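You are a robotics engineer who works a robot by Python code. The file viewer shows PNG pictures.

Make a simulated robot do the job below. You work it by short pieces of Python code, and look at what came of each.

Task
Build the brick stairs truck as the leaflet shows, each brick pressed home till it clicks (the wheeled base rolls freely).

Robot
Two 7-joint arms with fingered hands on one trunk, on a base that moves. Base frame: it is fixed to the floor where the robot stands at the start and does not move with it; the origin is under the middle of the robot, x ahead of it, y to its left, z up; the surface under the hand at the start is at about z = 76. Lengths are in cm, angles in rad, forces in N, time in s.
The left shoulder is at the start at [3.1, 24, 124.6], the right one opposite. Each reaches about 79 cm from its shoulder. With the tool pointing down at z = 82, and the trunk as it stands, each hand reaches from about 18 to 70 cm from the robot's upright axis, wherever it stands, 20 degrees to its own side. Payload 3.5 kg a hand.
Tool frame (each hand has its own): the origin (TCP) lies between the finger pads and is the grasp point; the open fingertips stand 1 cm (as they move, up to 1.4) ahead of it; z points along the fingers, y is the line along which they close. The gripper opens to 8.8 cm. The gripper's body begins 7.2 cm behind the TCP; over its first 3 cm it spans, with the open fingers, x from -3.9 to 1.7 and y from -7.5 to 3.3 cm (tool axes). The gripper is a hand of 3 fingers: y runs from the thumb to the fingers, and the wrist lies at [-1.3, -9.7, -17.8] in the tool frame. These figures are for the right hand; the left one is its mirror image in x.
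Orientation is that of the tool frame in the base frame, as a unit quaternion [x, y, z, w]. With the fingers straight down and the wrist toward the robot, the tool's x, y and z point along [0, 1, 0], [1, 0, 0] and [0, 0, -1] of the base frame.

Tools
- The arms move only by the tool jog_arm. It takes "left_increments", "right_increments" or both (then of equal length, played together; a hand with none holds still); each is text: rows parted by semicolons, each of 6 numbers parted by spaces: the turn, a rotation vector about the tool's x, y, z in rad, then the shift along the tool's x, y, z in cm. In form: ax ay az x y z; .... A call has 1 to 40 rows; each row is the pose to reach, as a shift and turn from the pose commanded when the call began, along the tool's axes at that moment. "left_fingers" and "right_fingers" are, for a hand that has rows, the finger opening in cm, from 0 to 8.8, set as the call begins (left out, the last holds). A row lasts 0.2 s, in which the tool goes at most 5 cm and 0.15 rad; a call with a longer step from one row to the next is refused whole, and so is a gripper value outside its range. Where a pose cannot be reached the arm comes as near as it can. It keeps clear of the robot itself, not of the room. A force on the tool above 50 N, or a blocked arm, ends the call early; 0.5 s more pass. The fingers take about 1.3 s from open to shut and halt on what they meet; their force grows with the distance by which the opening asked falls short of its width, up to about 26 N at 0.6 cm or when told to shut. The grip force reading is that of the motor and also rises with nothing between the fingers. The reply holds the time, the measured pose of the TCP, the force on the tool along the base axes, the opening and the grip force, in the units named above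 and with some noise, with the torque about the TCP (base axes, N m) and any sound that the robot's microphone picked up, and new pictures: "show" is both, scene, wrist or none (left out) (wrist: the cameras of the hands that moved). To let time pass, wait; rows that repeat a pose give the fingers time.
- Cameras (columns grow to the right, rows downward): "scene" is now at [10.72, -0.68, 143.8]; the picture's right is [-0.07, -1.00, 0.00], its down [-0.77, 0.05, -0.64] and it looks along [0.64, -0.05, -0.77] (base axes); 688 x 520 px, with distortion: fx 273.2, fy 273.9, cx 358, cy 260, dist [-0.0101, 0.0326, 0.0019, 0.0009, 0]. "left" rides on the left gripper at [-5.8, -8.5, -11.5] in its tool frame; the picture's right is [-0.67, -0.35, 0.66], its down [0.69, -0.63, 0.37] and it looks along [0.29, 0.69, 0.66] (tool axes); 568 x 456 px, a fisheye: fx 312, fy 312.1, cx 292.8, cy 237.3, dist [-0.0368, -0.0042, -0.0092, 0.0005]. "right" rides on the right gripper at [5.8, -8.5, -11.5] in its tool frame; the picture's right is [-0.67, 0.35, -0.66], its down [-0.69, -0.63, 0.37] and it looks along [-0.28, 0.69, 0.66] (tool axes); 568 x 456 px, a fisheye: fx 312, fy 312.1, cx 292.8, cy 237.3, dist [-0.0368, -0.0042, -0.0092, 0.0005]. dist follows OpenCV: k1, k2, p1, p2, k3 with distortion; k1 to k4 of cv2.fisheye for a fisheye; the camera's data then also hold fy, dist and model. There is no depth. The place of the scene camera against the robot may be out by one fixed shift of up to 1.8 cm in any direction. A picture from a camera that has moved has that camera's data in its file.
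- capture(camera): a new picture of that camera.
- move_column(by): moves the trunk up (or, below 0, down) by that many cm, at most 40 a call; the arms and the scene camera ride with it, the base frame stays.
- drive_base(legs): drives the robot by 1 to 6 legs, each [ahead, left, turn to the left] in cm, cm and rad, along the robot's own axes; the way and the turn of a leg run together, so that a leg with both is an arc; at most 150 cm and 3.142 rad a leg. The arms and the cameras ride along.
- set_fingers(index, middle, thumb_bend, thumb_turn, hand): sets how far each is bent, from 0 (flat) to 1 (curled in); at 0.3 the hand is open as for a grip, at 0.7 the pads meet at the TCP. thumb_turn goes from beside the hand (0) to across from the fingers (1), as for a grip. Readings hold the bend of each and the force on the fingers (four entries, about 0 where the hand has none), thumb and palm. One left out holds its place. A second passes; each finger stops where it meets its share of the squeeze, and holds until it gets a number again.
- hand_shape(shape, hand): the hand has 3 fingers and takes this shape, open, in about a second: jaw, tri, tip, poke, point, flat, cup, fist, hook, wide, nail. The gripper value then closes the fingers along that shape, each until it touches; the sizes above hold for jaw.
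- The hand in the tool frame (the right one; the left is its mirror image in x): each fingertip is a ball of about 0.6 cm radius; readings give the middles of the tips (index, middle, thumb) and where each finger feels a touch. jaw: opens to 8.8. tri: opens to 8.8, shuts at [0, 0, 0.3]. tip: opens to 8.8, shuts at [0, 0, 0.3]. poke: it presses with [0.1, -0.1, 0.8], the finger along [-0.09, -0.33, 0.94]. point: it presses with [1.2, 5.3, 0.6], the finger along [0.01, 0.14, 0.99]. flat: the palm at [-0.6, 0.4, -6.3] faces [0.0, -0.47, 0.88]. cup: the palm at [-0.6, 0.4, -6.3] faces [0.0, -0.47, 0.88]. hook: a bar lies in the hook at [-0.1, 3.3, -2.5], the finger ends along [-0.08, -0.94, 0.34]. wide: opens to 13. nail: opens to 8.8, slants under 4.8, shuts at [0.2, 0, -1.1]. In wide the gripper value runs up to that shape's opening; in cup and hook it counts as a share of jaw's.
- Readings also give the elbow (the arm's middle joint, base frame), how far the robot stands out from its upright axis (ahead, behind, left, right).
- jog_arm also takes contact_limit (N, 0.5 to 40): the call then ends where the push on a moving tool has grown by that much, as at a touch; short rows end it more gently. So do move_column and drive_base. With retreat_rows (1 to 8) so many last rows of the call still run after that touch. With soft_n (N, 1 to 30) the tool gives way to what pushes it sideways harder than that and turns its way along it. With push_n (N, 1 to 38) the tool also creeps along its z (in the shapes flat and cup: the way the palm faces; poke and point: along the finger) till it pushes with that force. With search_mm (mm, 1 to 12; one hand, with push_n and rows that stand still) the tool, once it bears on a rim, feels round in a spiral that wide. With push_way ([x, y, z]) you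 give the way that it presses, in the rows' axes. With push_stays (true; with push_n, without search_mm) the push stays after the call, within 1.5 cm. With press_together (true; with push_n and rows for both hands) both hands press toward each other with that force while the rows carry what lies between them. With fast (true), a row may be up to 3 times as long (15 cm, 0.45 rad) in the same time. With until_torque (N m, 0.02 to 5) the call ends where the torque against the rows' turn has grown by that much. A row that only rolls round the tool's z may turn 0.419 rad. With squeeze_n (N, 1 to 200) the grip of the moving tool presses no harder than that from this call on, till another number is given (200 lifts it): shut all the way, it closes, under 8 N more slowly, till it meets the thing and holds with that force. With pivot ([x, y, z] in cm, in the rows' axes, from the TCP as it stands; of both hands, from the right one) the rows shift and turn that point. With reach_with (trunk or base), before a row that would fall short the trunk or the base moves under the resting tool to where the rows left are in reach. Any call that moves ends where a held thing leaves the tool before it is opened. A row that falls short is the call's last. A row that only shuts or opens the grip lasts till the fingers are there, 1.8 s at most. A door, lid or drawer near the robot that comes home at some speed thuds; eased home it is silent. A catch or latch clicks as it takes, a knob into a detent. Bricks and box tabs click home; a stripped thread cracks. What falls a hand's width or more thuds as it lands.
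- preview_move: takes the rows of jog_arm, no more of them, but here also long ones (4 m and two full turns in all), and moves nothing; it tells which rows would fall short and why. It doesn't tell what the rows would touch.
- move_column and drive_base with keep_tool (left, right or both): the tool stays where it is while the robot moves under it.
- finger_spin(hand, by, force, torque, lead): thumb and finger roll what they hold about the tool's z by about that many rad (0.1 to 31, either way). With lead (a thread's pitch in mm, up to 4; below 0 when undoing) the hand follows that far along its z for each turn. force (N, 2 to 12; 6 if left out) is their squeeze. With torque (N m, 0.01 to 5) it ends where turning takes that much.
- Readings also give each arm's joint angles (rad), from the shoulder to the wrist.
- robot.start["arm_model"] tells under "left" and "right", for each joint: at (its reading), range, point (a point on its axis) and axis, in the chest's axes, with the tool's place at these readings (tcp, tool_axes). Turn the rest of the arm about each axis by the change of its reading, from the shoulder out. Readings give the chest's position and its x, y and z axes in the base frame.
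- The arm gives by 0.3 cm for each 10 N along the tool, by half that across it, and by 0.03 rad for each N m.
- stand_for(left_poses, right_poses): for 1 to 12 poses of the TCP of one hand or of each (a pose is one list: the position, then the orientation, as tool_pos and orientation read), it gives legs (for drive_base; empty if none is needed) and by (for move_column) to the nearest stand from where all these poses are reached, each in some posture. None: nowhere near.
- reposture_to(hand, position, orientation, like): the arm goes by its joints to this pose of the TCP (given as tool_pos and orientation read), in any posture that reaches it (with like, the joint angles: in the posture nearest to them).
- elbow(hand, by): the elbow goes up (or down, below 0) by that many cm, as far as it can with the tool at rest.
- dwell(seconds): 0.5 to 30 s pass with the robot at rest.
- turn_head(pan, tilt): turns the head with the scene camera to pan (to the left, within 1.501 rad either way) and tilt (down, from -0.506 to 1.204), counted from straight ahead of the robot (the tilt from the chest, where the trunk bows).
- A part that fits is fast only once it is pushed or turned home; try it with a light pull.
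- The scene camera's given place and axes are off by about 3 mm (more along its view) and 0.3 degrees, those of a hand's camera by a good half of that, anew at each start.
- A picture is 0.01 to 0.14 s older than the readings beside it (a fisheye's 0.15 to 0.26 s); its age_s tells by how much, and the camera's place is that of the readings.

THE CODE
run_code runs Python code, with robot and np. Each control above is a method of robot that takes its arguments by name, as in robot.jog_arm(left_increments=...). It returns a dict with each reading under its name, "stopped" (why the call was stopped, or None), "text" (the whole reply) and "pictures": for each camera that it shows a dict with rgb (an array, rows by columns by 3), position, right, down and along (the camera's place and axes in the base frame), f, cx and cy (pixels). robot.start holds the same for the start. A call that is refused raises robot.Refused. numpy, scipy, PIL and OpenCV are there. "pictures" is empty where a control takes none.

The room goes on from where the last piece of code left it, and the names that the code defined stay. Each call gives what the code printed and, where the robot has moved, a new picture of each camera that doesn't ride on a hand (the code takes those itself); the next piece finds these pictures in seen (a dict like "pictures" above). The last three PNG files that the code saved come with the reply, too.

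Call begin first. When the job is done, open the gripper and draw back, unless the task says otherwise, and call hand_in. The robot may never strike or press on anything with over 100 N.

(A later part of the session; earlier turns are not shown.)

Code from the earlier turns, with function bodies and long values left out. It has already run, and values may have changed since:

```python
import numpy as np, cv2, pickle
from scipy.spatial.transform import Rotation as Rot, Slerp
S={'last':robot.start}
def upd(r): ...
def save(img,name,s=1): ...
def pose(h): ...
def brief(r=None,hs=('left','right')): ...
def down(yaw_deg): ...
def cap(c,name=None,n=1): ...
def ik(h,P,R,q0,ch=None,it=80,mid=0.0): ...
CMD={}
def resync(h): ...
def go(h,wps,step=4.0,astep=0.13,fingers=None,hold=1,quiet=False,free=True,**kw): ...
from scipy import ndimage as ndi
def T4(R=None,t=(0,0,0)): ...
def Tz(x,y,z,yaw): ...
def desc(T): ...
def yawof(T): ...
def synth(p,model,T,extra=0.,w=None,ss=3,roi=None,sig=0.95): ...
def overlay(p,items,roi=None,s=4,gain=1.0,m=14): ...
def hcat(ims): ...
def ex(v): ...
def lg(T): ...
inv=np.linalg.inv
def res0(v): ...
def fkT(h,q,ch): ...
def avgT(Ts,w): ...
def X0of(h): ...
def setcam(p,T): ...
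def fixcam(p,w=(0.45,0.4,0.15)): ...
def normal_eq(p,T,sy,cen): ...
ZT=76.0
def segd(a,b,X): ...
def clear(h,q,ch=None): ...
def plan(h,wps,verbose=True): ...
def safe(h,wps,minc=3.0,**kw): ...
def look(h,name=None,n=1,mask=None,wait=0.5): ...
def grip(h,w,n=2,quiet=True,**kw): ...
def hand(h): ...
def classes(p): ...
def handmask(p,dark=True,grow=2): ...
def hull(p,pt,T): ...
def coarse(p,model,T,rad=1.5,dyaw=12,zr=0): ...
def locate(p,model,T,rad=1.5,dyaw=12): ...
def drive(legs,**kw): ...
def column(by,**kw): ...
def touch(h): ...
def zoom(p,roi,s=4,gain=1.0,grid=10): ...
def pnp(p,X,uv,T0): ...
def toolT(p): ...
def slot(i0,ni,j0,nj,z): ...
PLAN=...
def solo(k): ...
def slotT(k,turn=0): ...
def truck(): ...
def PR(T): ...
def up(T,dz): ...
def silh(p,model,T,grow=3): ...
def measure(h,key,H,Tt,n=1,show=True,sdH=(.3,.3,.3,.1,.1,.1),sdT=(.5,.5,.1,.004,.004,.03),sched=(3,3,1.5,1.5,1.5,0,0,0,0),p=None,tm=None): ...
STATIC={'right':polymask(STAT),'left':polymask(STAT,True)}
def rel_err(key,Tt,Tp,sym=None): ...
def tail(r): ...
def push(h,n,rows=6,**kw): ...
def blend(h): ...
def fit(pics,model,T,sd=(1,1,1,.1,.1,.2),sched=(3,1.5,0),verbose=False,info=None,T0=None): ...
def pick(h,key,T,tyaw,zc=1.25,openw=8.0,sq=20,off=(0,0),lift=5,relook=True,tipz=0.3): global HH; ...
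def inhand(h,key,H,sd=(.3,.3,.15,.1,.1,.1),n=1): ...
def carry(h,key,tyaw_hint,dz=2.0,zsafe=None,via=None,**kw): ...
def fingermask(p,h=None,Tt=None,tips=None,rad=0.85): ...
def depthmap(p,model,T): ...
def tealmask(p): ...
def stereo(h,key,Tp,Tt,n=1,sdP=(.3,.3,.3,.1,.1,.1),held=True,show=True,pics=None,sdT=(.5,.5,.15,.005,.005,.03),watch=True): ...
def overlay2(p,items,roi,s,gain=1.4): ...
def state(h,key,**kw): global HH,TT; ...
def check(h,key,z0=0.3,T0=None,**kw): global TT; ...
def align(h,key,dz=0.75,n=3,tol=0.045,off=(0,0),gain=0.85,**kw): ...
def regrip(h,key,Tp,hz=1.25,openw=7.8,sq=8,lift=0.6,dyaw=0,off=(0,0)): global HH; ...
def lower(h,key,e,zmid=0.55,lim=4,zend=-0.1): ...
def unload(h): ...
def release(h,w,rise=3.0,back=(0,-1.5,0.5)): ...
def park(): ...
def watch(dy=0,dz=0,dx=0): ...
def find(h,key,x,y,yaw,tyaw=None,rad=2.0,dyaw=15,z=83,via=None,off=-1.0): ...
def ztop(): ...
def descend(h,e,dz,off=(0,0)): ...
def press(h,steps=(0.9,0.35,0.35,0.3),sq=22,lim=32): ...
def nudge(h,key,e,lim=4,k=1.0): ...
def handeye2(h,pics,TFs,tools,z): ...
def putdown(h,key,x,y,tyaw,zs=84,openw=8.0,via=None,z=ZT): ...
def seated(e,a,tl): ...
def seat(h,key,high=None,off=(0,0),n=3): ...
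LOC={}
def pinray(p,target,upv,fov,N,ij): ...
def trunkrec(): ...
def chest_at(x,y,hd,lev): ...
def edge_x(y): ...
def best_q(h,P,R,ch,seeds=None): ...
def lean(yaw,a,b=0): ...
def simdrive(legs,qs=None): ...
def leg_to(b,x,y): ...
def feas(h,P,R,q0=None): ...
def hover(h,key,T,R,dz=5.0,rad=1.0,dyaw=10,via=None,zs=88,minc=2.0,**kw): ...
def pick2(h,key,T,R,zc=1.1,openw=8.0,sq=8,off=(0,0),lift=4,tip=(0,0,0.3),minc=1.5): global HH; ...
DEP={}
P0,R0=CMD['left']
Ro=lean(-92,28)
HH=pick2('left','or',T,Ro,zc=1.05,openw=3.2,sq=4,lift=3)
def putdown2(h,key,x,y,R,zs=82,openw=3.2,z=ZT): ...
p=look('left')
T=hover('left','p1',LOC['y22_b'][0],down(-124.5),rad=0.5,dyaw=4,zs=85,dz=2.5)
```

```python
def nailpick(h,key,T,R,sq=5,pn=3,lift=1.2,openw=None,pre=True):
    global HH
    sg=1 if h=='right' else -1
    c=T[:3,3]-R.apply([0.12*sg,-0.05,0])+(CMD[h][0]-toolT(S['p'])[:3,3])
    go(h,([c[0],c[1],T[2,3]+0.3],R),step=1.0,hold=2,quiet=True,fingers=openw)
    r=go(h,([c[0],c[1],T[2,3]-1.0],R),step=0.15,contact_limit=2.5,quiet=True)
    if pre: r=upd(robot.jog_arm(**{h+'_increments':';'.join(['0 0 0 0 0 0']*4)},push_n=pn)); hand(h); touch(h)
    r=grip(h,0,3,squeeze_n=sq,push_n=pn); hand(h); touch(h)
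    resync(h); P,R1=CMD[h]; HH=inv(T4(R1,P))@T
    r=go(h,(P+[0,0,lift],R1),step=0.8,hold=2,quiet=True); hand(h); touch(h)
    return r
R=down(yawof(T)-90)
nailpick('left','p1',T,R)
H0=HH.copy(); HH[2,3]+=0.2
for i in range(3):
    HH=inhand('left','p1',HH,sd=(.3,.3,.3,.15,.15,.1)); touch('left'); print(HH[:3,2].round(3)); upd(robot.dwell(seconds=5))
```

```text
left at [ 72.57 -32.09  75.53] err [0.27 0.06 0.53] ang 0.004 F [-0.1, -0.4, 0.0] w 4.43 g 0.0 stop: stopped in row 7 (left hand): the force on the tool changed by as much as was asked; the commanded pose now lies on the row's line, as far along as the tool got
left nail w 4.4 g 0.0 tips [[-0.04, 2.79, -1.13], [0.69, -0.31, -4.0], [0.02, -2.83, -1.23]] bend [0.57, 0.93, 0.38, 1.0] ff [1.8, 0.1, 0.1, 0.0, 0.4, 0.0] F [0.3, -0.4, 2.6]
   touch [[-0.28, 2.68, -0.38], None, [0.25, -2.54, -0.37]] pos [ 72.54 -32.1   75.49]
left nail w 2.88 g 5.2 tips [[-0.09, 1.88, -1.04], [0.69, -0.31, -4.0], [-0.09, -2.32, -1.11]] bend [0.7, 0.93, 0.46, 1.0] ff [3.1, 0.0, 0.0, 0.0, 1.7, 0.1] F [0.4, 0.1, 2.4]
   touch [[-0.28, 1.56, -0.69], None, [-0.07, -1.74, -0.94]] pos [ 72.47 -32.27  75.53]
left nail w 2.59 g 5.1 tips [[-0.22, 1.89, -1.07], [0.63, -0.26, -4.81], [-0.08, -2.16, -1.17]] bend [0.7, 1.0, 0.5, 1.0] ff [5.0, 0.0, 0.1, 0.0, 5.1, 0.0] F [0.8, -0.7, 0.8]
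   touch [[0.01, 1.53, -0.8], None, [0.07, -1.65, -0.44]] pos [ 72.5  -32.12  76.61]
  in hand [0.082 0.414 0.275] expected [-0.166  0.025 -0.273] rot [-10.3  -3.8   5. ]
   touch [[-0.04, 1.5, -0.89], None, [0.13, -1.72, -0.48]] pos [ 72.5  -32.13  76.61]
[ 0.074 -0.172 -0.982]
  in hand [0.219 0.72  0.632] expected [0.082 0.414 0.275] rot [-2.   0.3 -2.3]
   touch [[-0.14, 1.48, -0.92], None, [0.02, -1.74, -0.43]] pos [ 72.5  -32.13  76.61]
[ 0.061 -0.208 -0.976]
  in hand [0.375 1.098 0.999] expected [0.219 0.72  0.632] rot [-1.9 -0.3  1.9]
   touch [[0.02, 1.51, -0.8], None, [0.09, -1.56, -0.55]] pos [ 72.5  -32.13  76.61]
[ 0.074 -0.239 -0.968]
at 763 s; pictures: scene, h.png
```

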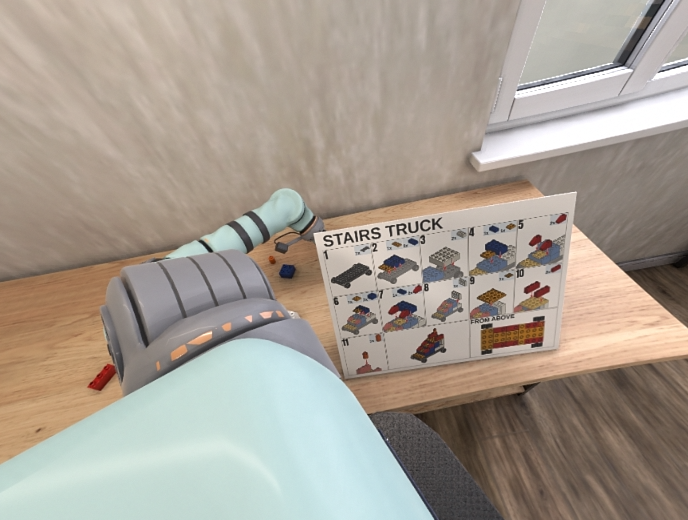

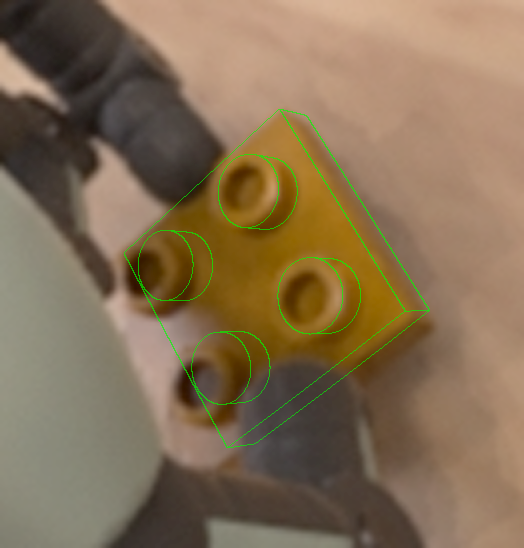

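```python
def handmask(p,dark=True,grow=2):
    C=classes(p); im=p['rgb'].astype(int); grey=(im.max(2)<115)&(im.max(2)-im.min(2)<22)&(im[...,2]>=im[...,0]-3)
    m=C['teal']|C['dark']
    if 'tips' in p and 'cp' in p: m|=grey&~fingermask(p,rad=0.8)
    m=ndi.binary_opening(m,iterations=2); m=ndi.binary_dilation(m,iterations=grow)
    return ~m
def score(p,mo,T):
    sy=synth(p,mo,T)
    if sy is None: return 1e9
    g=np.sqrt((sy['gx']**2+sy['gy']**2).sum(1))
    # explained edge energy against the residual
    return float(np.mean(np.minimum(sy['e'],25))-0.25*np.mean(np.minimum(g,25)))
def inhand_ms(h,key,H,starts,sd=(.12,.12,.12,.12,.12,.06),p=None):
    p=p or look(h); Tl=toolT(p); q=dict(p,mask=handmask(p)&STATIC[h]); out=[]
    for dz,rx,ry in starts:
        H0=H.copy(); H0[:3,:3]=Rot.from_euler('xy',[rx,ry],degrees=True).as_matrix()@H[:3,:3]; H0[2,3]+=dz
        Th=fit(q,solo(key),Tl@H0,sd=sd,sched=(1.5,0)); out.append((score(q,solo(key),Th),inv(Tl)@Th))
    out.sort(key=lambda o:o[0])
    for s_,H2 in out[:3]: print('  score %.2f'%s_,H2[:3,3].round(2),'up',H2[:3,2].round(2))
    save(overlay(p,[(solo(key),Tl@out[0][1])],s=4,gain=1.4,m=25),'h'); return out[0][1]
H0[:2,3]=[-0.12,-0.08]
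STARTS=[(dz,rx,ry) for dz in (0,0.25) for rx in (-8,0,8) for ry in (-8,8)]
HH=inhand_ms('left','p1',H0,STARTS)
```

```text
score 10.02 [-0.1  -0.   -0.11] up [ 0.08 -0.08 -0.99]
  score 10.04 [-0.12 -0.01 -0.12] up [ 0.09 -0.08 -0.99]
  score 10.22 [-0.11  0.13 -0.08] up [ 0.08 -0.12 -0.99]
at 763 s; pictures: scene, h.png
```

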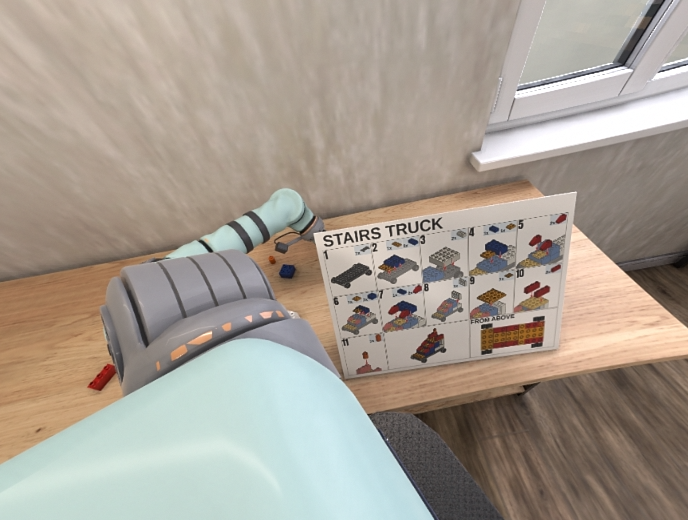

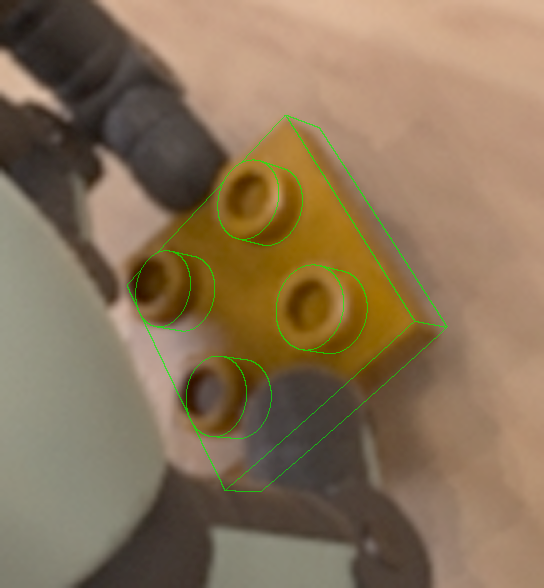

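```python
HH=inhand_ms('left','p1',H0,[(dz,rx,ry) for dz in (0.1,0.3) for rx in (-10,0) for ry in (-28,-16,16,28)],sd=(.15,.1,.15,.15,.15,.06))
print(HH.round(2))
```

```text
score 9.70 [-0.16  0.04 -0.16] up [ 0.1  -0.14 -0.99]
  score 9.71 [-0.19 -0.11  0.08] up [ 0.32 -0.07 -0.94]
  score 9.73 [-0.14  0.07 -0.14] up [ 0.09 -0.14 -0.99]
[[ 0.99  0.04  0.1  -0.16]
 [ 0.06 -0.99 -0.14  0.04]
 [ 0.09  0.14 -0.99 -0.16]
 [ 0.    0.    0.    1.  ]]
at 764 s; pictures: scene, h.png
```

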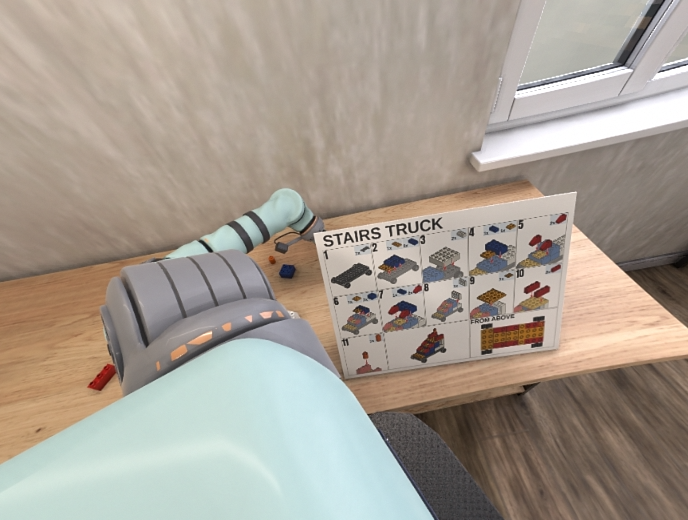

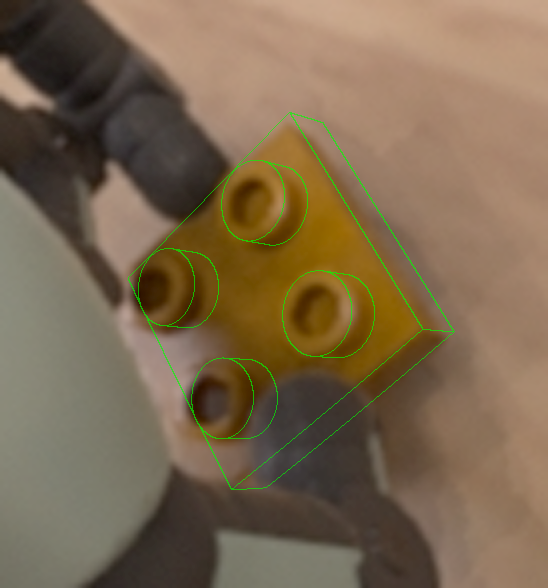

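```python
import re
src=''.join(open(f'lib{i}.py').read()+'\n' for i in range(1,12))
def showsrc(n):
    m=list(re.finditer(r'^def '+n+r'\(.*?(?=^\S)',src+'\nX',flags=re.S|re.M))
    print(m[-1].group(0) if m else ('# no '+n))
for n in ['go','safe','plan','look','grip','hand','touch','push','pick','pick2','hover','inhand','carry','seat','state','align','stereo','descend','lower','nudge','press','release','check','find','watch','park','putdown','putdown2','nailpick','regrip','rel_err','seated']:
    showsrc(n)
```

```text
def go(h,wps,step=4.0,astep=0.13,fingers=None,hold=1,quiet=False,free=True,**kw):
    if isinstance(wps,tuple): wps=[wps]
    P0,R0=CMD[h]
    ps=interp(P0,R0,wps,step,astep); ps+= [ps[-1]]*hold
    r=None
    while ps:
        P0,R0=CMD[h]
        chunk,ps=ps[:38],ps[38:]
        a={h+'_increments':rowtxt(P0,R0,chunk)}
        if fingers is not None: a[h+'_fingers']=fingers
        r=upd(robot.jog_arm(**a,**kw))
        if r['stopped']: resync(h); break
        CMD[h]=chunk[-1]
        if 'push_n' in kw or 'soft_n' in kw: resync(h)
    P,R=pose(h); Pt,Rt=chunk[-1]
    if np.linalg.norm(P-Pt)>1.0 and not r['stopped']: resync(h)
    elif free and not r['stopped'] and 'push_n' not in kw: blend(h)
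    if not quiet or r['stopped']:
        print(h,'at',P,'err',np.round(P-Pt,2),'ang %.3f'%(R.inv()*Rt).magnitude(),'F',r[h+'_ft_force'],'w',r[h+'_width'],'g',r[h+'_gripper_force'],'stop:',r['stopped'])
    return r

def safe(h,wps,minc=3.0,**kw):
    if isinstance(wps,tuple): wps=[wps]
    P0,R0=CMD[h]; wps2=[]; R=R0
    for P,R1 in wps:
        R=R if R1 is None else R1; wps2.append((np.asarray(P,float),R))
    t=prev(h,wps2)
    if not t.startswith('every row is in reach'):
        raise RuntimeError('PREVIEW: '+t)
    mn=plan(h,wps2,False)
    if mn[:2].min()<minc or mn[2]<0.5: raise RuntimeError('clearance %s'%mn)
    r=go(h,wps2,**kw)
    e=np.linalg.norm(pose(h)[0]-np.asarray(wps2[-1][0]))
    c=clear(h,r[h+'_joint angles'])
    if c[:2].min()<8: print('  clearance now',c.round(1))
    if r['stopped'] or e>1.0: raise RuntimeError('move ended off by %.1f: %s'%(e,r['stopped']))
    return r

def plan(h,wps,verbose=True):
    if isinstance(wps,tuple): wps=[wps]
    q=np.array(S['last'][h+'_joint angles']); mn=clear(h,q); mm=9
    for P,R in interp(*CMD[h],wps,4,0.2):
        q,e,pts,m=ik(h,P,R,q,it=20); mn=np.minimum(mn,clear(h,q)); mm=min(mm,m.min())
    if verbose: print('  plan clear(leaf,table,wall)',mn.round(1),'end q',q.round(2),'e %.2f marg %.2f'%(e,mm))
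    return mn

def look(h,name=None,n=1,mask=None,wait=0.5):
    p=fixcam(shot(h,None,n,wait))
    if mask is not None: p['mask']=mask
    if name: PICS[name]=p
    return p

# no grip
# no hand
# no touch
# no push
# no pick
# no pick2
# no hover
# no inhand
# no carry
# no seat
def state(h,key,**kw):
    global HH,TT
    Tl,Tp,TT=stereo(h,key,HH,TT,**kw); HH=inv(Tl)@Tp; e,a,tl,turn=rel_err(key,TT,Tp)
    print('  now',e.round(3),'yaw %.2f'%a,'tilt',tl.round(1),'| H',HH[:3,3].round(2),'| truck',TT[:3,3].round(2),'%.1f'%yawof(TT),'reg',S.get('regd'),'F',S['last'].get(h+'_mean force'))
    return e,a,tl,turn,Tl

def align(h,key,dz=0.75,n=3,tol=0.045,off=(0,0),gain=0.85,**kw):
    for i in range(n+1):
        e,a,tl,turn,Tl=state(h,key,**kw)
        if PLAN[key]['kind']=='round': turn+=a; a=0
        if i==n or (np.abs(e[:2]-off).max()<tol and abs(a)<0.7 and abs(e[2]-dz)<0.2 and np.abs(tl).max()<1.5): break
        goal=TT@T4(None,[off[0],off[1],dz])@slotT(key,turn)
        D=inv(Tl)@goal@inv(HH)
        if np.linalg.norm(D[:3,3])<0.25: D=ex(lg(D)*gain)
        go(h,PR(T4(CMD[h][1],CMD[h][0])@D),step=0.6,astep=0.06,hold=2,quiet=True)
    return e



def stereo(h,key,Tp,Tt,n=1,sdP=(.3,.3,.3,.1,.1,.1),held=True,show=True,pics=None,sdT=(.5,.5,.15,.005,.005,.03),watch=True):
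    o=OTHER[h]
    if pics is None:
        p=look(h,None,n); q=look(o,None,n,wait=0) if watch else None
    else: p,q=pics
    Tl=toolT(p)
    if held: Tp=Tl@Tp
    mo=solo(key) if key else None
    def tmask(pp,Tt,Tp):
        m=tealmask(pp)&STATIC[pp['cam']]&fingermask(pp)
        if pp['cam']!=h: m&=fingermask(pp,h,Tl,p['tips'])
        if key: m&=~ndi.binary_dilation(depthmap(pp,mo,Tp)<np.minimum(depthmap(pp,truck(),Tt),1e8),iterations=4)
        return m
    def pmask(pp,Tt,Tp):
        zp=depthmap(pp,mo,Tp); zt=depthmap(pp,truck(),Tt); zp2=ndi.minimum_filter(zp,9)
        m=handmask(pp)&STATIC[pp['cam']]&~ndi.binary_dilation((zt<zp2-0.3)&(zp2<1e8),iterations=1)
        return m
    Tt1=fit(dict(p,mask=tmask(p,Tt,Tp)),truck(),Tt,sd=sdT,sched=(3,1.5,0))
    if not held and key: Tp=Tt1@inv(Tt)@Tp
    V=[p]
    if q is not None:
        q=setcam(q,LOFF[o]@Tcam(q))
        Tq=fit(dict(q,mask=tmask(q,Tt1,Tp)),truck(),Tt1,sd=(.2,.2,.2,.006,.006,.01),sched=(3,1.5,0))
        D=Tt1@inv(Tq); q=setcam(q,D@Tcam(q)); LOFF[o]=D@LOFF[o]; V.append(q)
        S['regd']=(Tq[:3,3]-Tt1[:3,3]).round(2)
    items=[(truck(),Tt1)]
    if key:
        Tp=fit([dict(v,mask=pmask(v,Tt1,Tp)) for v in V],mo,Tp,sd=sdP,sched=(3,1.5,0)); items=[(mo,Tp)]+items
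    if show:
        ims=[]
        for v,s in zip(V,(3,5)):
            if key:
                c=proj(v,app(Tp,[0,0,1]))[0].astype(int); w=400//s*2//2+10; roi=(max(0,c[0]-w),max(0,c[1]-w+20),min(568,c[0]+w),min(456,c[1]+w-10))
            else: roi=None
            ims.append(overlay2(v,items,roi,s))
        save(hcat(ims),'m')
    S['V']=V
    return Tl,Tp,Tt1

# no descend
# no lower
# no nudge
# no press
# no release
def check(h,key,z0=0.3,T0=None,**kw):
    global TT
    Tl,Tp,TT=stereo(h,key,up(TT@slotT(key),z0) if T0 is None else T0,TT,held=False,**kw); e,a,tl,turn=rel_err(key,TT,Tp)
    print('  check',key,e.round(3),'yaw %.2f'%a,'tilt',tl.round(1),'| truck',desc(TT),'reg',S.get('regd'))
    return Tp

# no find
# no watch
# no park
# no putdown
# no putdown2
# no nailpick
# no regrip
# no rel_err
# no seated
at 764 s; pictures: none, as the robot has not moved
```

```python
ps=cap('scene'); save(ps['rgb'],'a.png',2)
pl=look('left'); save(pl['rgb'],'b.png',2)
brief()
print(PLAN)
```

```text
left pos [72.5, -32.13, 76.61] q [0.954, -0.299, 0.001, 0.001] F [-1.4, -0.2, -0.1] M [0.0, 0.05, -0.01] w 2.59 g 4.8
right pos [3.98, -64.29, 84.95] q [0.985, 0.173, 0.003, -0.003] F [-0.6, -0.6, 0.1] M [-0.01, -0.01, -0.02] w 7.86 g 0.1
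t 764.1 stopped None
{'y24': {'kind': 'brick', 'nx': 4, 'ny': 2, 'h': 0.64, 'col': 'yellow', 't': array([-6.4,  0. ,  0. ]), 'k': 1}, 'b1': {'kind': 'brick', 'nx': 4, 'ny': 2, 'h': 1.92, 'col': 'blue', 't': array([-3.2,  0. ,  0. ]), 'k': 1}, 'b2': {'kind': 'brick', 'nx': 4, 'ny': 2, 'h': 1.92, 'col': 'blue', 't': array([0., 0., 0.]), 'k': 1}, 'w1': {'kind': 'brick', 'nx': 4, 'ny': 2, 'h': 1.92, 'col': 'white', 't': array([3.2, 0. , 0. ]), 'k': 1}, 'w2': {'kind': 'brick', 'nx': 4, 'ny': 2, 'h': 1.92, 'col': 'white', 't': array([6.4, 0. , 0. ]), 'k': 1}, 'b3': {'kind': 'brick', 'nx': 4, 'ny': 2, 'h': 1.92, 'col': 'blue', 't': array([0.  , 0.  , 1.92]), 'k': 1}, 'p1': {'kind': 'brick', 'nx': 2, 'ny': 2, 'h': 0.64, 'col': 'yellow', 't': array([-3.2 ,  0.  ,  1.92]), 'k': 1}, 's1': {'kind': 'slope', 'nx': 2, 'ny': 1, 'h': 1.92, 'col': 'red', 't': array([-3.2 , -2.4 ,  1.92]), 'k': 0}, 's2': {'kind': 'slope', 'nx': 2, 'ny': 1, 'h': 1.92, 'col': 'red', 't': array([-3.2 ,  2.4 ,  1.92]), 'k': 0}, 'p2': {'kind': 'brick', 'nx': 2, 'ny': 2, 'h': 0.64, 'col': 'yellow', 't': array([0.  , 0.  , 3.84]), 'k': 1}, 'q1': {'kind': 'brick', 'nx': 2, 'ny': 2, 'h': 1.92, 'col': 'blue', 't': array([ 3.2 , -1.6 ,  1.92]), 'k': 1}, 'q2': {'kind': 'brick', 'nx': 2, 'ny': 2, 'h': 1.92, 'col': 'blue', 't': array([3.2 , 1.6 , 1.92]), 'k': 1}, 'b4': {'kind': 'brick', 'nx': 4, 'ny': 2, 'h': 1.92, 'col': 'blue', 't': array([3.2 , 0.  , 3.84]), 'k': 1}, 's3': {'kind': 'slope', 'nx': 2, 'ny': 1, 'h': 1.92, 'col': 'red', 't': array([ 0.  , -2.4 ,  3.84]), 'k': 0}, 's4': {'kind': 'slope', 'nx': 2, 'ny': 1, 'h': 1.92, 'col': 'red', 't': array([0.  , 2.4 , 3.84]), 'k': 0}, 'win': {'kind': 'brick', 'nx': 4, 'ny': 1, 'h': 3.84, 'col': 'white', 't': array([7.2 , 0.  , 1.92]), 'k': 1}, 'y44': {'kind': 'brick',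 'nx': 4, 'ny': 4, 'h': 0.64, 'col': 'yellow', 't': array([4.8 , 0.  , 5.76]), 'k': 1}, 'r1': {'kind': 'brick', 'nx': 3, 'ny': 1, 'h': 1.92, 'col': 'red', 't': array([ 5.6, -2.4,  6.4]), 'k': 0}, 'r2': {'kind': 'brick', 'nx': 3, 'ny': 1, 'h': 1.92, 'col': 'red', 't': array([5.6, 2.4, 6.4]), 'k': 0}, 'or': {'kind': 'round', 'nx': 1, 'ny': 1, 'h': 1.92, 'col': 'orange', 't': array([7.2 , 2.4 , 8.32]), 'k': 0}}
at 764 s; pictures: scene, a.png.png, b.png.png
```

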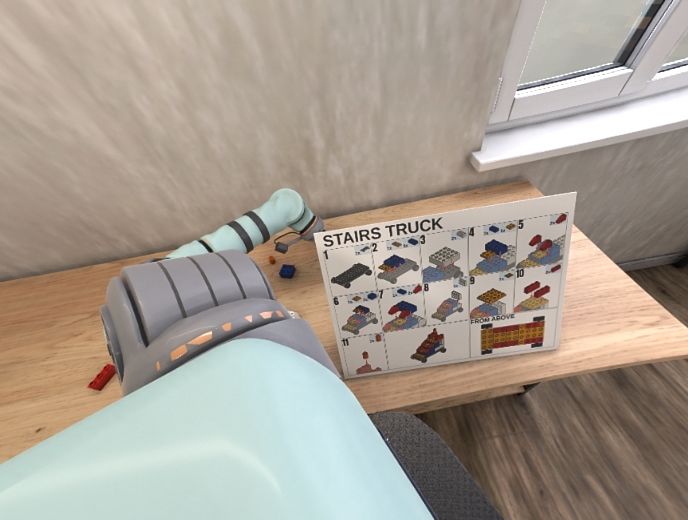

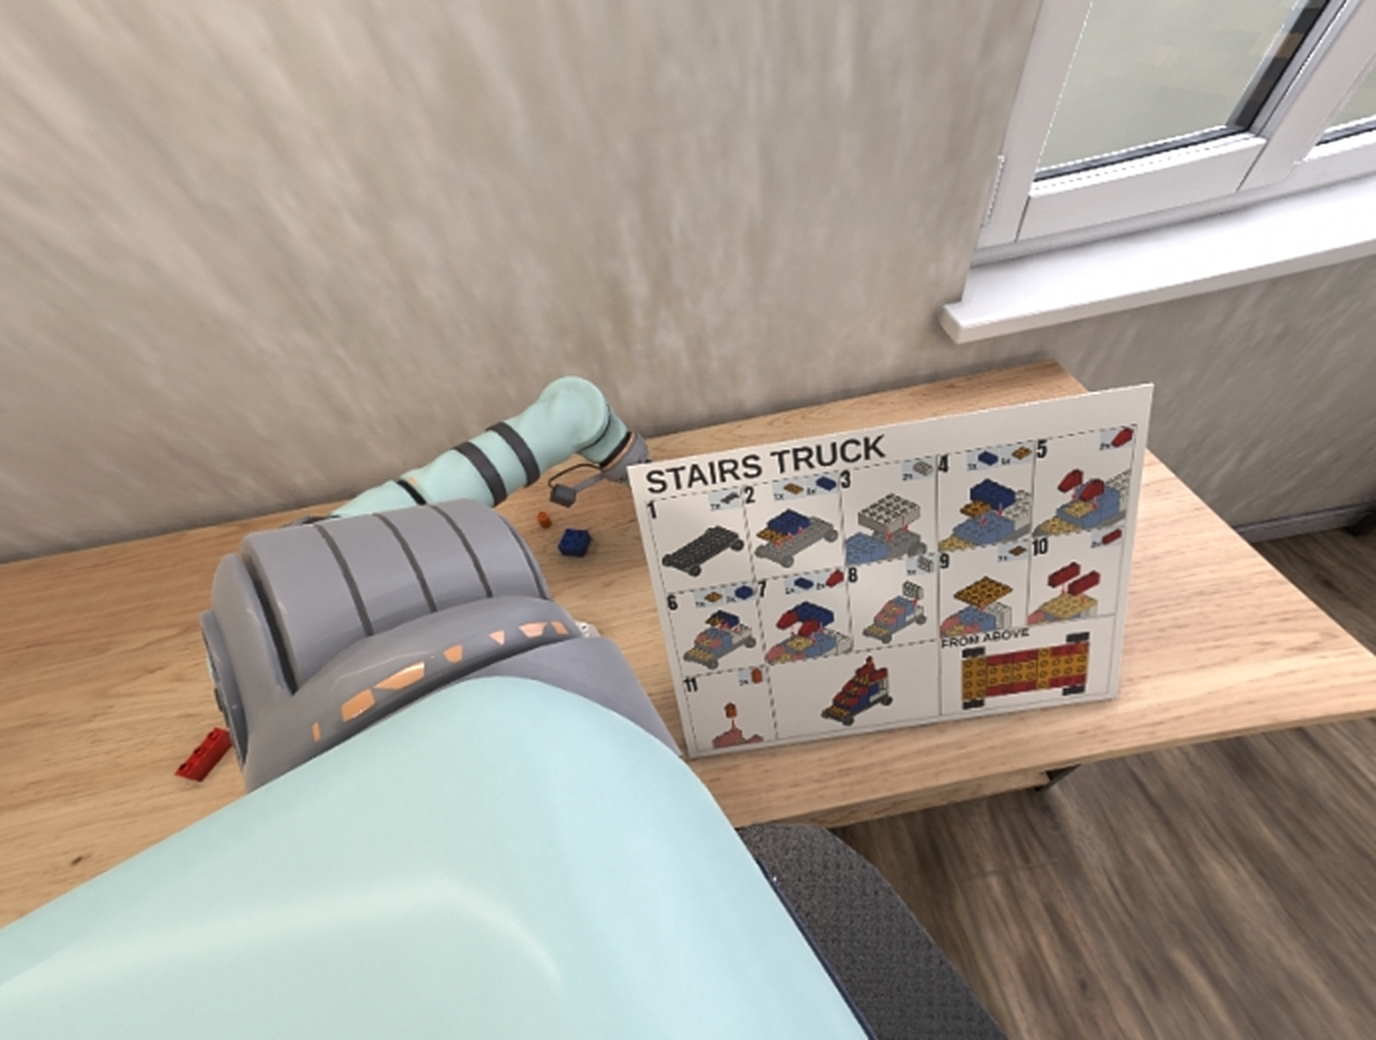

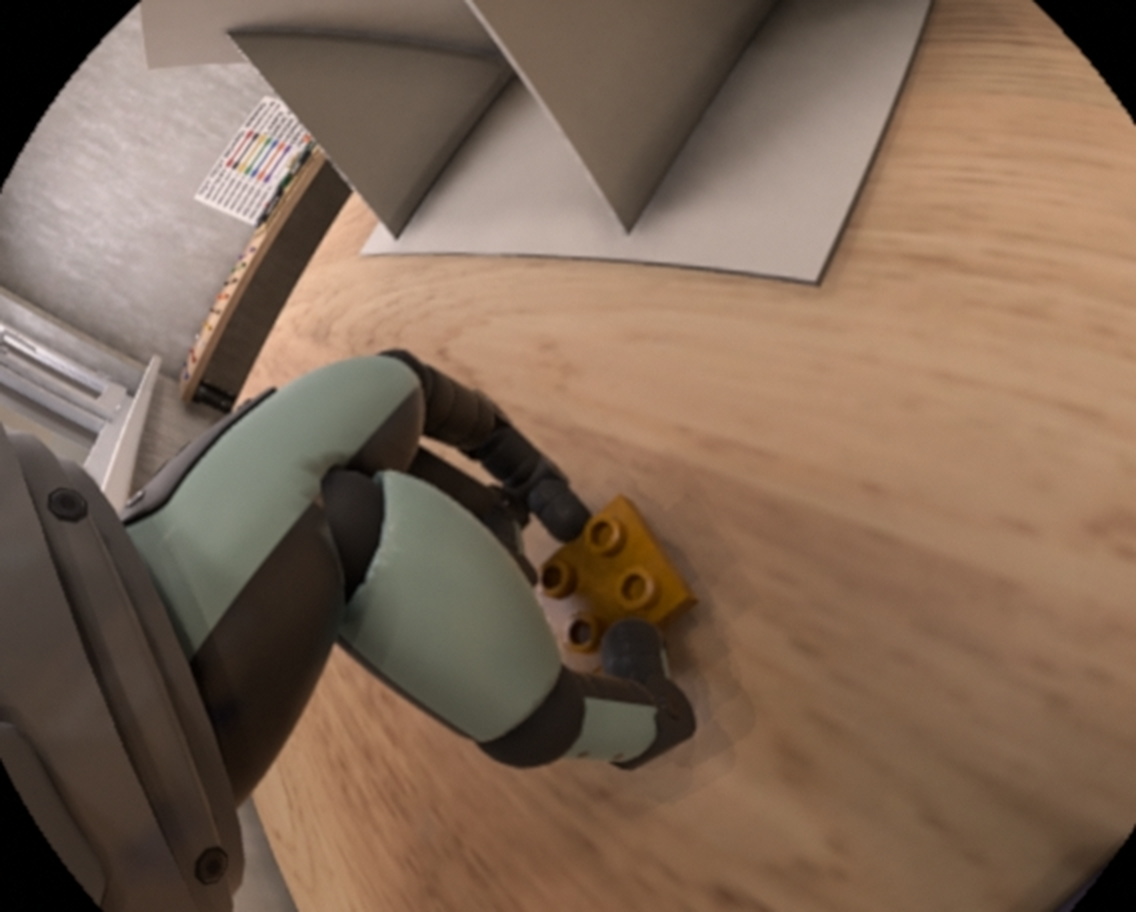

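```python
print(feas('left',[70,-16,76.6],down(-100)))
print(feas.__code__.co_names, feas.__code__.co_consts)
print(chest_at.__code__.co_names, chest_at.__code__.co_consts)
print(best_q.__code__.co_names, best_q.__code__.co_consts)
showsrc('clear'); showsrc('ik')
print(CH.keys() if 'CH' in globals() and isinstance(CH,dict) else None)
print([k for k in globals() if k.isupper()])
```

```text
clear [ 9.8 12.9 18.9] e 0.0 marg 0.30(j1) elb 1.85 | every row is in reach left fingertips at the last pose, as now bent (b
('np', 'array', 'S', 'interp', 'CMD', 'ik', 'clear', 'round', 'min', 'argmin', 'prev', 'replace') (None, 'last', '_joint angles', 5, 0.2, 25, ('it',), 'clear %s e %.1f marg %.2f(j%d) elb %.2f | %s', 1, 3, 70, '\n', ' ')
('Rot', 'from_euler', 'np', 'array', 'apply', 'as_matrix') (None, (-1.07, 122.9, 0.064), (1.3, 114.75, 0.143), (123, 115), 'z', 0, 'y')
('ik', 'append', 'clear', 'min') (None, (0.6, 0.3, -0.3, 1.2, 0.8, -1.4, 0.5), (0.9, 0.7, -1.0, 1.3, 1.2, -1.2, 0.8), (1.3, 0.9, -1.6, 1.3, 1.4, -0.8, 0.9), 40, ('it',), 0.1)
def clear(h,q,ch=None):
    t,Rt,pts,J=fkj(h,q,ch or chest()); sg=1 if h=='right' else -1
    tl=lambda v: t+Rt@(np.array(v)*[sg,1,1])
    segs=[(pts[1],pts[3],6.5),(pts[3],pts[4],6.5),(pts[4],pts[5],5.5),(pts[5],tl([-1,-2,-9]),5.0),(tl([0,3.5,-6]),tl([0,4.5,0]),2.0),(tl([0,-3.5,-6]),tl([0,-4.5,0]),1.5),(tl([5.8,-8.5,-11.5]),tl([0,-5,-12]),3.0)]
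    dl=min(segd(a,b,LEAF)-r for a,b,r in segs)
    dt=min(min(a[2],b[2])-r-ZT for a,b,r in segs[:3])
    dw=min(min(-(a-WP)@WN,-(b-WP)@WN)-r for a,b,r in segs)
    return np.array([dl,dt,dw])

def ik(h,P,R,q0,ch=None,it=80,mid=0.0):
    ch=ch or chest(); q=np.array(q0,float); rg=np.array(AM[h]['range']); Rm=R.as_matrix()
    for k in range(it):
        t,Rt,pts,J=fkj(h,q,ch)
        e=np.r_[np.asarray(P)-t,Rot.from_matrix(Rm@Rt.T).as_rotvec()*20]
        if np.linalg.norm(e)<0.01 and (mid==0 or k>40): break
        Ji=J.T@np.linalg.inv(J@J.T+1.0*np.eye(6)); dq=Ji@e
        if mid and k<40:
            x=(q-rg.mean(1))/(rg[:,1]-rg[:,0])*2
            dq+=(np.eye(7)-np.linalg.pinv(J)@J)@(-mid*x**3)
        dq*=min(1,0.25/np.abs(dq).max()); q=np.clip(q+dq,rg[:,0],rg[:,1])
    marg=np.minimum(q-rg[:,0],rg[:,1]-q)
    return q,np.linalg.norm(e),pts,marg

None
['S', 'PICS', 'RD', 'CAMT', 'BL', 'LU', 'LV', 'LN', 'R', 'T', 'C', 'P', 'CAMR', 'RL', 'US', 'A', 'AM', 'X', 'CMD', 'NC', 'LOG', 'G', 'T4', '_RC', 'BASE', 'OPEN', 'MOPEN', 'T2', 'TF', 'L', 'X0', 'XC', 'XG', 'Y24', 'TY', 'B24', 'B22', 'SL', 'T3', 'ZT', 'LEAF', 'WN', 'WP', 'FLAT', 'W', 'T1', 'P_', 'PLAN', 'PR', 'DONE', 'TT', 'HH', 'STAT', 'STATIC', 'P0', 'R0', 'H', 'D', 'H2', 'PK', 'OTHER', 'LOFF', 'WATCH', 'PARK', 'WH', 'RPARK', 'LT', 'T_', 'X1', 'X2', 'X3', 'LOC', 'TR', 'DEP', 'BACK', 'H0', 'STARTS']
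at 764 s; pictures: scene
```

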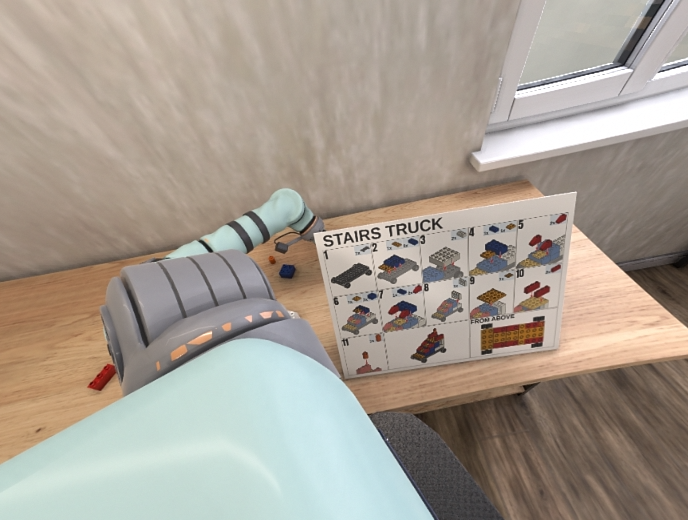

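```python
chM=chest_at(19.5,13.3,-0.123,123); chL=chest_at(19.5,13.3,-0.123,115)
def rq(h,P,yaw,ch):
    r=best_q(h,P,down(yaw),ch)
    return r
print(rq('right',[64,-7,81],-5,chM))
for P in [(68,-16),(70,-20),(62,-16),(56,-12),(54,-8),(66,-20)]:
    for yaw in (-30,-5):
        out=[]
        for ch in (chM,chL):
            r=rq('right',[P[0],P[1],75.6],yaw,ch)
            out.append(r)
        print(P,yaw,[None if r is None else [np.round(x,2) for x in r if np.size(x)<=3] for r in out])
```

```text
[(array([13.529, 11.334, 26.66 ]), np.float64(0.6210220955435959), array([ 0.256,  0.22 , -0.377,  1.747,  0.427, -1.479,  0.896]), array([[ 20.111,  -4.167, 122.775],
       [ 19.798, -10.902, 122.808],
       [ 21.294, -12.984, 114.145],
       [ 27.517, -16.938,  94.187],
       [ 36.716, -14.227,  93.834],
       [ 54.239,  -7.419,  98.774],
       [ 57.532,  -7.705,  94.384]])), (array([ 8.812, 17.274, 26.66 ]), np.float64(0.7465244865561247), array([ 0.627,  0.701, -1.006,  1.767,  0.646, -1.371,  1.545]), array([[ 20.111,  -4.167, 122.775],
       [ 20.485, -10.892, 123.068],
       [ 24.325, -16.766, 117.378],
       [ 35.315, -28.525, 103.463],
       [ 42.459, -22.76 , 100.665],
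       [ 54.24 ,  -7.416,  98.774],
       [ 57.533,  -7.704,  94.384]])), (array([ 7.901, 17.274, 26.66 ]), np.float64(0.7382758402892204), array([ 1.039,  0.82 , -1.558,  1.775,  0.688, -1.207,  1.952]), array([[ 20.111,  -4.167, 122.775],
       [ 21.085, -10.786, 123.611],
       [ 26.953, -17.017, 120.719],
       [ 42.068, -29.533, 112.5  ],
       [ 47.407, -23.498, 107.287],
       [ 54.239,  -7.415,  98.774],
       [ 57.532,  -7.704,  94.384]]))]
Traceback (most recent call last):
  File "code109", line 13, in <module>
    print(P,yaw,[None if r is None else [np.round(x,2) for x in r if np.size(x)<=3] for r in out])
                                                                     ~~~~~~~^^^
ValueError: setting an array element with a sequence. The requested array has an inhomogeneous shape after 1 dimensions. The detected shape was (4,) + inhomogeneous part.
at 764 s; pictures: none, as the robot has not moved
```

```python
def rq(h,P,yaw,ch):
    r=best_q(h,P,down(yaw),ch)
    return 'X' if not r else '%.0f/%.0f m%.2f'%(r[0][0][0],r[0][0][1],r[0][1])
for P in [(68,-16),(70,-20),(62,-16),(56,-12),(54,-8),(66,-20),(57,10),(56,15)]:
    print(P,'right main',[(yaw,rq('right',[P[0],P[1],75.6],yaw,chM),rq('right',[P[0],P[1],75.6],yaw,chL)) for yaw in (-30,-5)])
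q0=np.array(S['last']['left_joint angles'])
for P in [(68,-16),(70,-20),(62,-16),(56,-12),(66,-20),(57,10),(69,12),(68,18)]:
    o=[]
    for yaw in (-125,-95,-65,-35,0,30):
        q,e,pts,m=ik('left',[P[0],P[1],76.0],down(yaw),q0,it=60); c=clear('left',q)
        o.append('%d: e%.1f m%.2f c%.0f/%.0f'%(yaw,e,m.min(),c[0],c[1]))
    print(P,o)
```

```text
(68, -16) right main [(-30, '8/10 m0.60', '7/4 m0.62'), (-5, '4/11 m0.74', '3/5 m0.75')]
(70, -20) right main [(-30, '5/11 m0.66', '4/5 m0.69'), (-5, '1/12 m0.79', '-0/6 m0.85')]
(62, -16) right main [(-30, '8/9 m0.62', '8/2 m0.55'), (-5, '6/10 m0.77', '5/4 m0.54')]
(56, -12) right main [(-30, '10/9 m0.57', '10/2 m0.36'), (-5, '9/9 m0.66', '9/3 m0.33')]
(54, -8) right main [(-30, '14/8 m0.51', '14/2 m0.33'), (-5, '13/9 m0.61', '13/3 m0.28')]
(66, -20) right main [(-30, '4/10 m0.67', '4/4 m0.70'), (-5, '1/11 m0.82', '1/5 m0.71')]
(57, 10) right main [(-30, '29/9 m0.16', '26/3 m0.13'), (-5, '25/9 m0.33', '22/2 m0.32')]
(56, 15) right main [(-30, '31/10 m0.06', '29/4 m0.04'), (-5, '27/9 m0.23', '24/3 m0.22')]
(68, -16) ['-125: e0.0 m0.34 c8/12', '-95: e0.0 m0.26 c9/12', '-65: e0.0 m0.21 c11/12', '-35: e0.0 m0.26 c9/12', '0: e0.0 m0.15 c4/7', '30: e0.0 m0.15 c1/4']
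(70, -20) ['-125: e0.0 m0.44 c6/12', '-95: e0.0 m0.36 c8/12', '-65: e0.0 m0.30 c9/12', '-35: e0.0 m0.28 c6/11', '0: e0.0 m0.19 c-0/6', '30: e0.0 m0.21 c-1/3']
(62, -16) ['-125: e0.0 m0.24 c7/12', '-95: e0.0 m0.17 c6/12', '-65: e0.0 m0.12 c7/12', '-35: e0.0 m0.13 c8/12', '0: e0.0 m0.02 c2/9', '30: e0.0 m0.00 c2/6']
(56, -12) ['-125: e0.0 m0.08 c10/12', '-95: e0.0 m0.01 c11/12', '-65: e0.0 m0.00 c11/12', '-35: e0.0 m0.00 c12/12', '0: e0.4 m0.00 c7/12', '30: e2.0 m0.00 c3/11']
(66, -20) ['-125: e0.0 m0.37 c4/12', '-95: e0.0 m0.29 c4/12', '-65: e0.0 m0.25 c7/12', '-35: e0.0 m0.18 c5/11', '0: e0.0 m0.09 c1/6', '30: e0.0 m0.10 c-2/4']
(57, 10) ['-125: e0.0 m0.00 c20/12', '-95: e0.0 m0.00 c20/12', '-65: e0.0 m0.00 c20/12', '-35: e0.0 m0.00 c20/12', '0: e0.0 m0.00 c20/12', '30: e0.0 m0.00 c20/12']
(69, 12) ['-125: e0.0 m0.23 c20/12', '-95: e0.0 m0.18 c20/12', '-65: e0.0 m0.13 c20/12', '-35: e0.0 m0.09 c20/12', '0: e0.0 m0.07 c20/12', '30: e0.0 m0.29 c20/12']
(68, 18) ['-125: e0.0 m0.26 c19/12', '-95: e0.0 m0.20 c20/12', '-65: e0.0 m0.16 c20/12', '-35: e0.0 m0.10 c20/12', '0: e0.0 m0.03 c20/12', '30: e0.0 m0.19 c20/12']
at 764 s; pictures: none, as the robot has not moved
```

```python
r=safe('left',[([69.5,-16.5,76.6],down(-120))],step=1.0)
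print(r['left_width'],r['left_gripper_force'])
p1_=look('left')
r=go('left',([69.5,-16.5,75.5],None),step=0.3,contact_limit=2.5)
print(pose('left')[0],r['stopped'],r['left_ft_force'])
grip('left',4.4,n=3)
r=go('left',([69.5,-16.5,81],None),step=1.0)
p2_=look('left')
save(hcat([p1_['rgb'],p2_['rgb']]),'a',1.3)
```

```text
left at [ 69.47 -16.37  76.52] err [-0.03  0.13 -0.08] ang 0.009 F [0.1, -0.2, -0.4] w 2.59 g 4.9 stop: None
2.59 4.9
left at [ 69.43 -16.47  75.9 ] err [-0.07  0.03  0.4 ] ang 0.006 F [-0.2, 0.4, -0.3] w 2.62 g 4.4 stop: stopped in row 5 (left hand): the force on the tool changed by as much as was asked; the commanded pose now lies on the row's line, as far along as the tool got
[ 69.43 -16.47  75.9 ] stopped in row 5 (left hand): the force on the tool changed by as much as was asked; the commanded pose now lies on the row's line, as far along as the tool got [-0.2, 0.4, -0.3]
left at [ 69.44 -16.22  80.98] err [-0.06  0.28 -0.02] ang 0.000 F [-0.7, -0.5, 0.2] w 4.29 g 0.0 stop: None
at 773 s; pictures: scene, a.png
```

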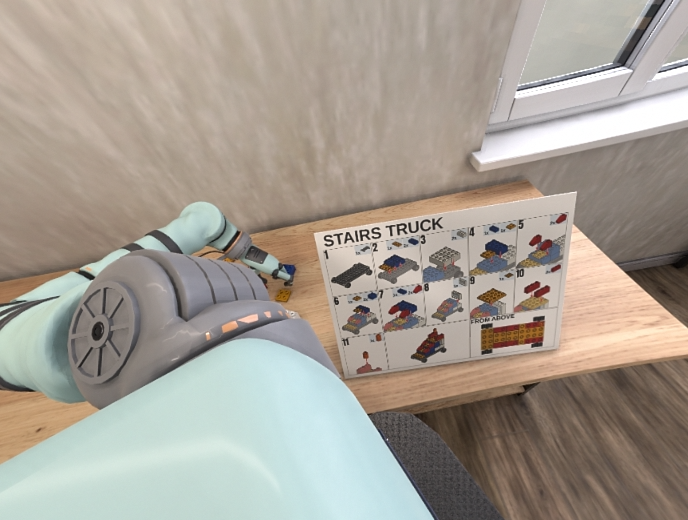

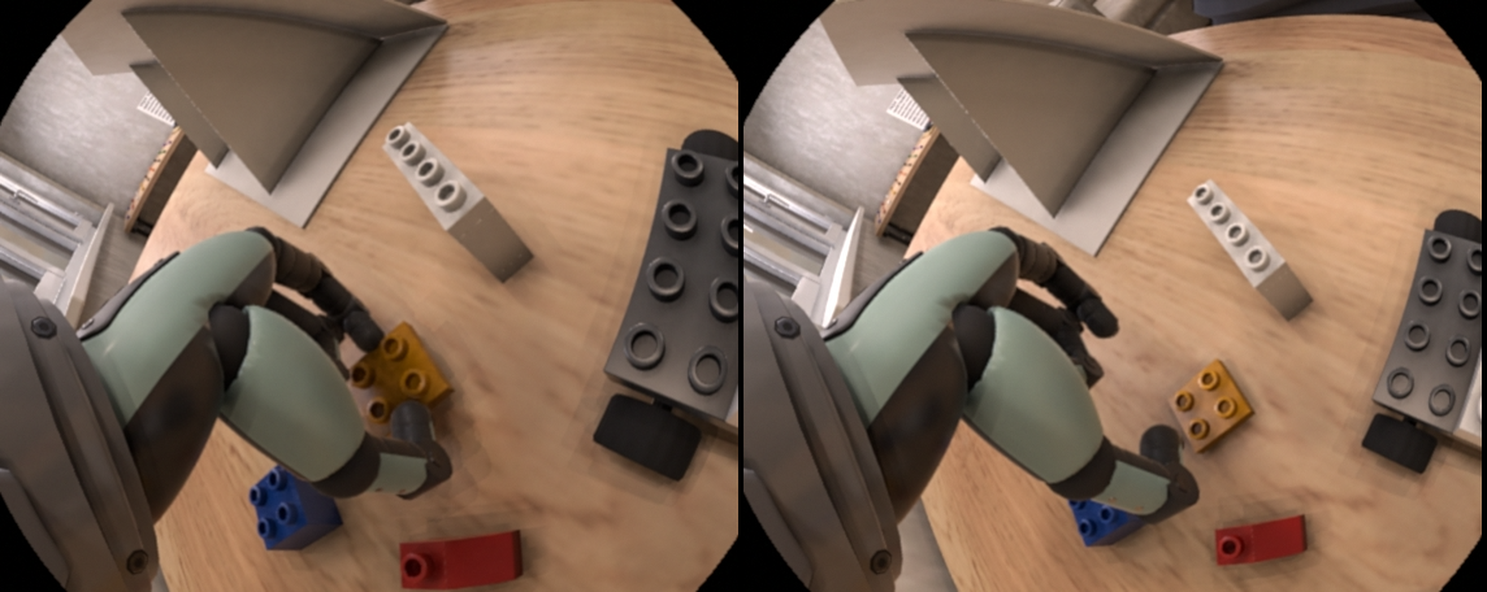

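```python
p=p2_
Ty=locate(p,solo('p1'),Tz(69.5,-16.5,76,-120),rad=1.2,dyaw=15)
print(type(Ty)); 
if isinstance(Ty,tuple): print(Ty[1:]); Ty=Ty[0]
print('y22_b',desc(Ty))
Tw=fit(dict(p,mask=handmask(p)&STATIC['left']),solo('win'),Tz(62.3,-17.6,76,55),sd=(1,1,0.02,0.002,0.002,0.2),sched=(6,3,3,1.5,1.5,0,0))
print('win',desc(Tw))
save(hcat([overlay(p,[(solo('p1'),Ty)],s=5),overlay(p,[(solo('win'),Tw)],s=4)]),'a')
print(solo('win'), DEP.keys(), LOC.keys())
```

```text
<class 'numpy.ndarray'>
y22_b xyz [ 69.463 -16.323  76.002] yaw -120.85 up(-0.0,0.0)deg
win xyz [ 62.191 -16.537  76.018] yaw 55.08 up(0.0,-0.1)deg
[{'kind': 'brick', 'nx': 4, 'ny': 1, 'h': 3.84, 'col': 'white', 't': array([0., 0., 0.]), 'k': 0}] dict_keys(['b22_b', 'sl_d', 'white_b', 'blue_d', 'blue_c', 'sl_c', 'sl_b', 'orange']) dict_keys(['white_b', 'b22_b', 'sl_d', 'y22_b', 'blue_d', 'sl_c', 'blue_c', 'b22_a', 'sl_b', 'orange'])
at 773 s; pictures: a.png
```

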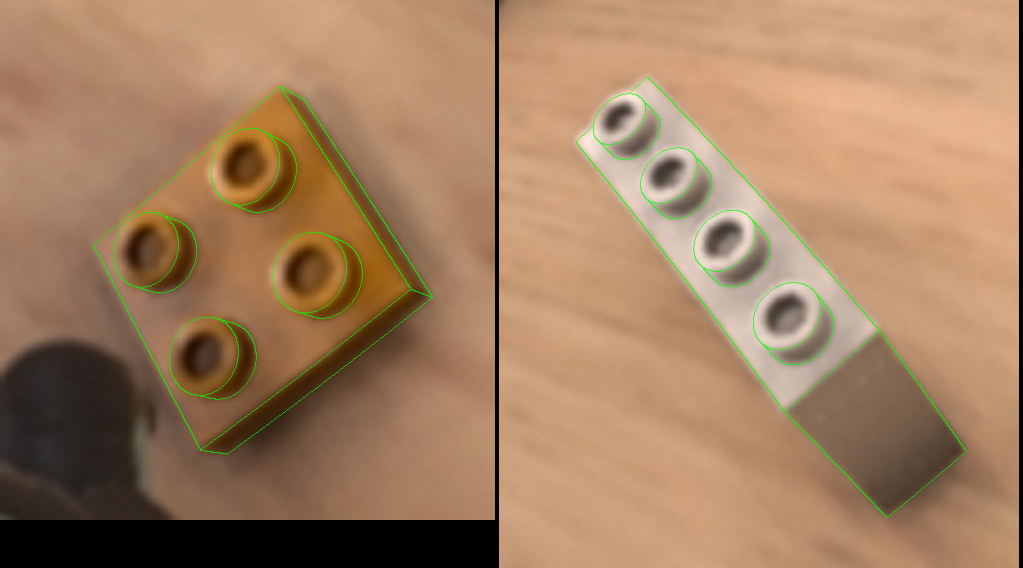

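```python
DEP['y22_b']=Ty
safe('left',[([69,-16,86],None)])
r=upd(robot.hand_shape(shape='jaw',hand='left'))
print(feas('left',[62.2,-16.5,85],down(-35)))
safe('left',[([62.2,-16.5,85],down(-35))],fingers=5.0)
p=look('left')
Tw=fit(dict(p,mask=handmask(p)&STATIC['left']),solo('win'),Tw,sd=(.3,.3,0.02,0.002,0.002,0.05),sched=(3,1.5,0))
print(desc(Tw))
save(hcat([p['rgb'],overlay(p,[(solo('win'),Tw)],s=3)]),'a',1.3)
```

```text
left at [ 69.05 -16.05  86.07] err [ 0.05 -0.05  0.07] ang 0.000 F [0.6, -1.3, -0.7] w 4.29 g 0.1 stop: None
clear [10.1 17.3 27.2] e 4.7 marg 0.00(j4) elb 2.51 | left hand would fall short: row 1 (row 1: joint 1, 4 at its end (1 is 
Traceback (most recent call last):
  File "code113", line 6, in <module>
    safe('left',[([62.2,-16.5,85],down(-35))],fingers=5.0)
    ~~~~^^^^^^^^^^^^^^^^^^^^^^^^^^^^^^^^^^^^^^^^^^^^^^^^^^
RuntimeError: PREVIEW: left hand would fall short: row 1 (row 1: joint 1, 4 at its end (1 is at the shoulder); short by 1.1 cm and 0.227 rad; another posture of the arm reaches the last pose; with reach_with the robot looks for a place from which the rows are in reach)
left fingertips at the last pose, as now bent (base frame): [[65.9, -19.8, 84.8], [66.6, -18.4, 84.6], [58.0, -13.8, 84.9]]
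at 775 s; pictures: scene
```

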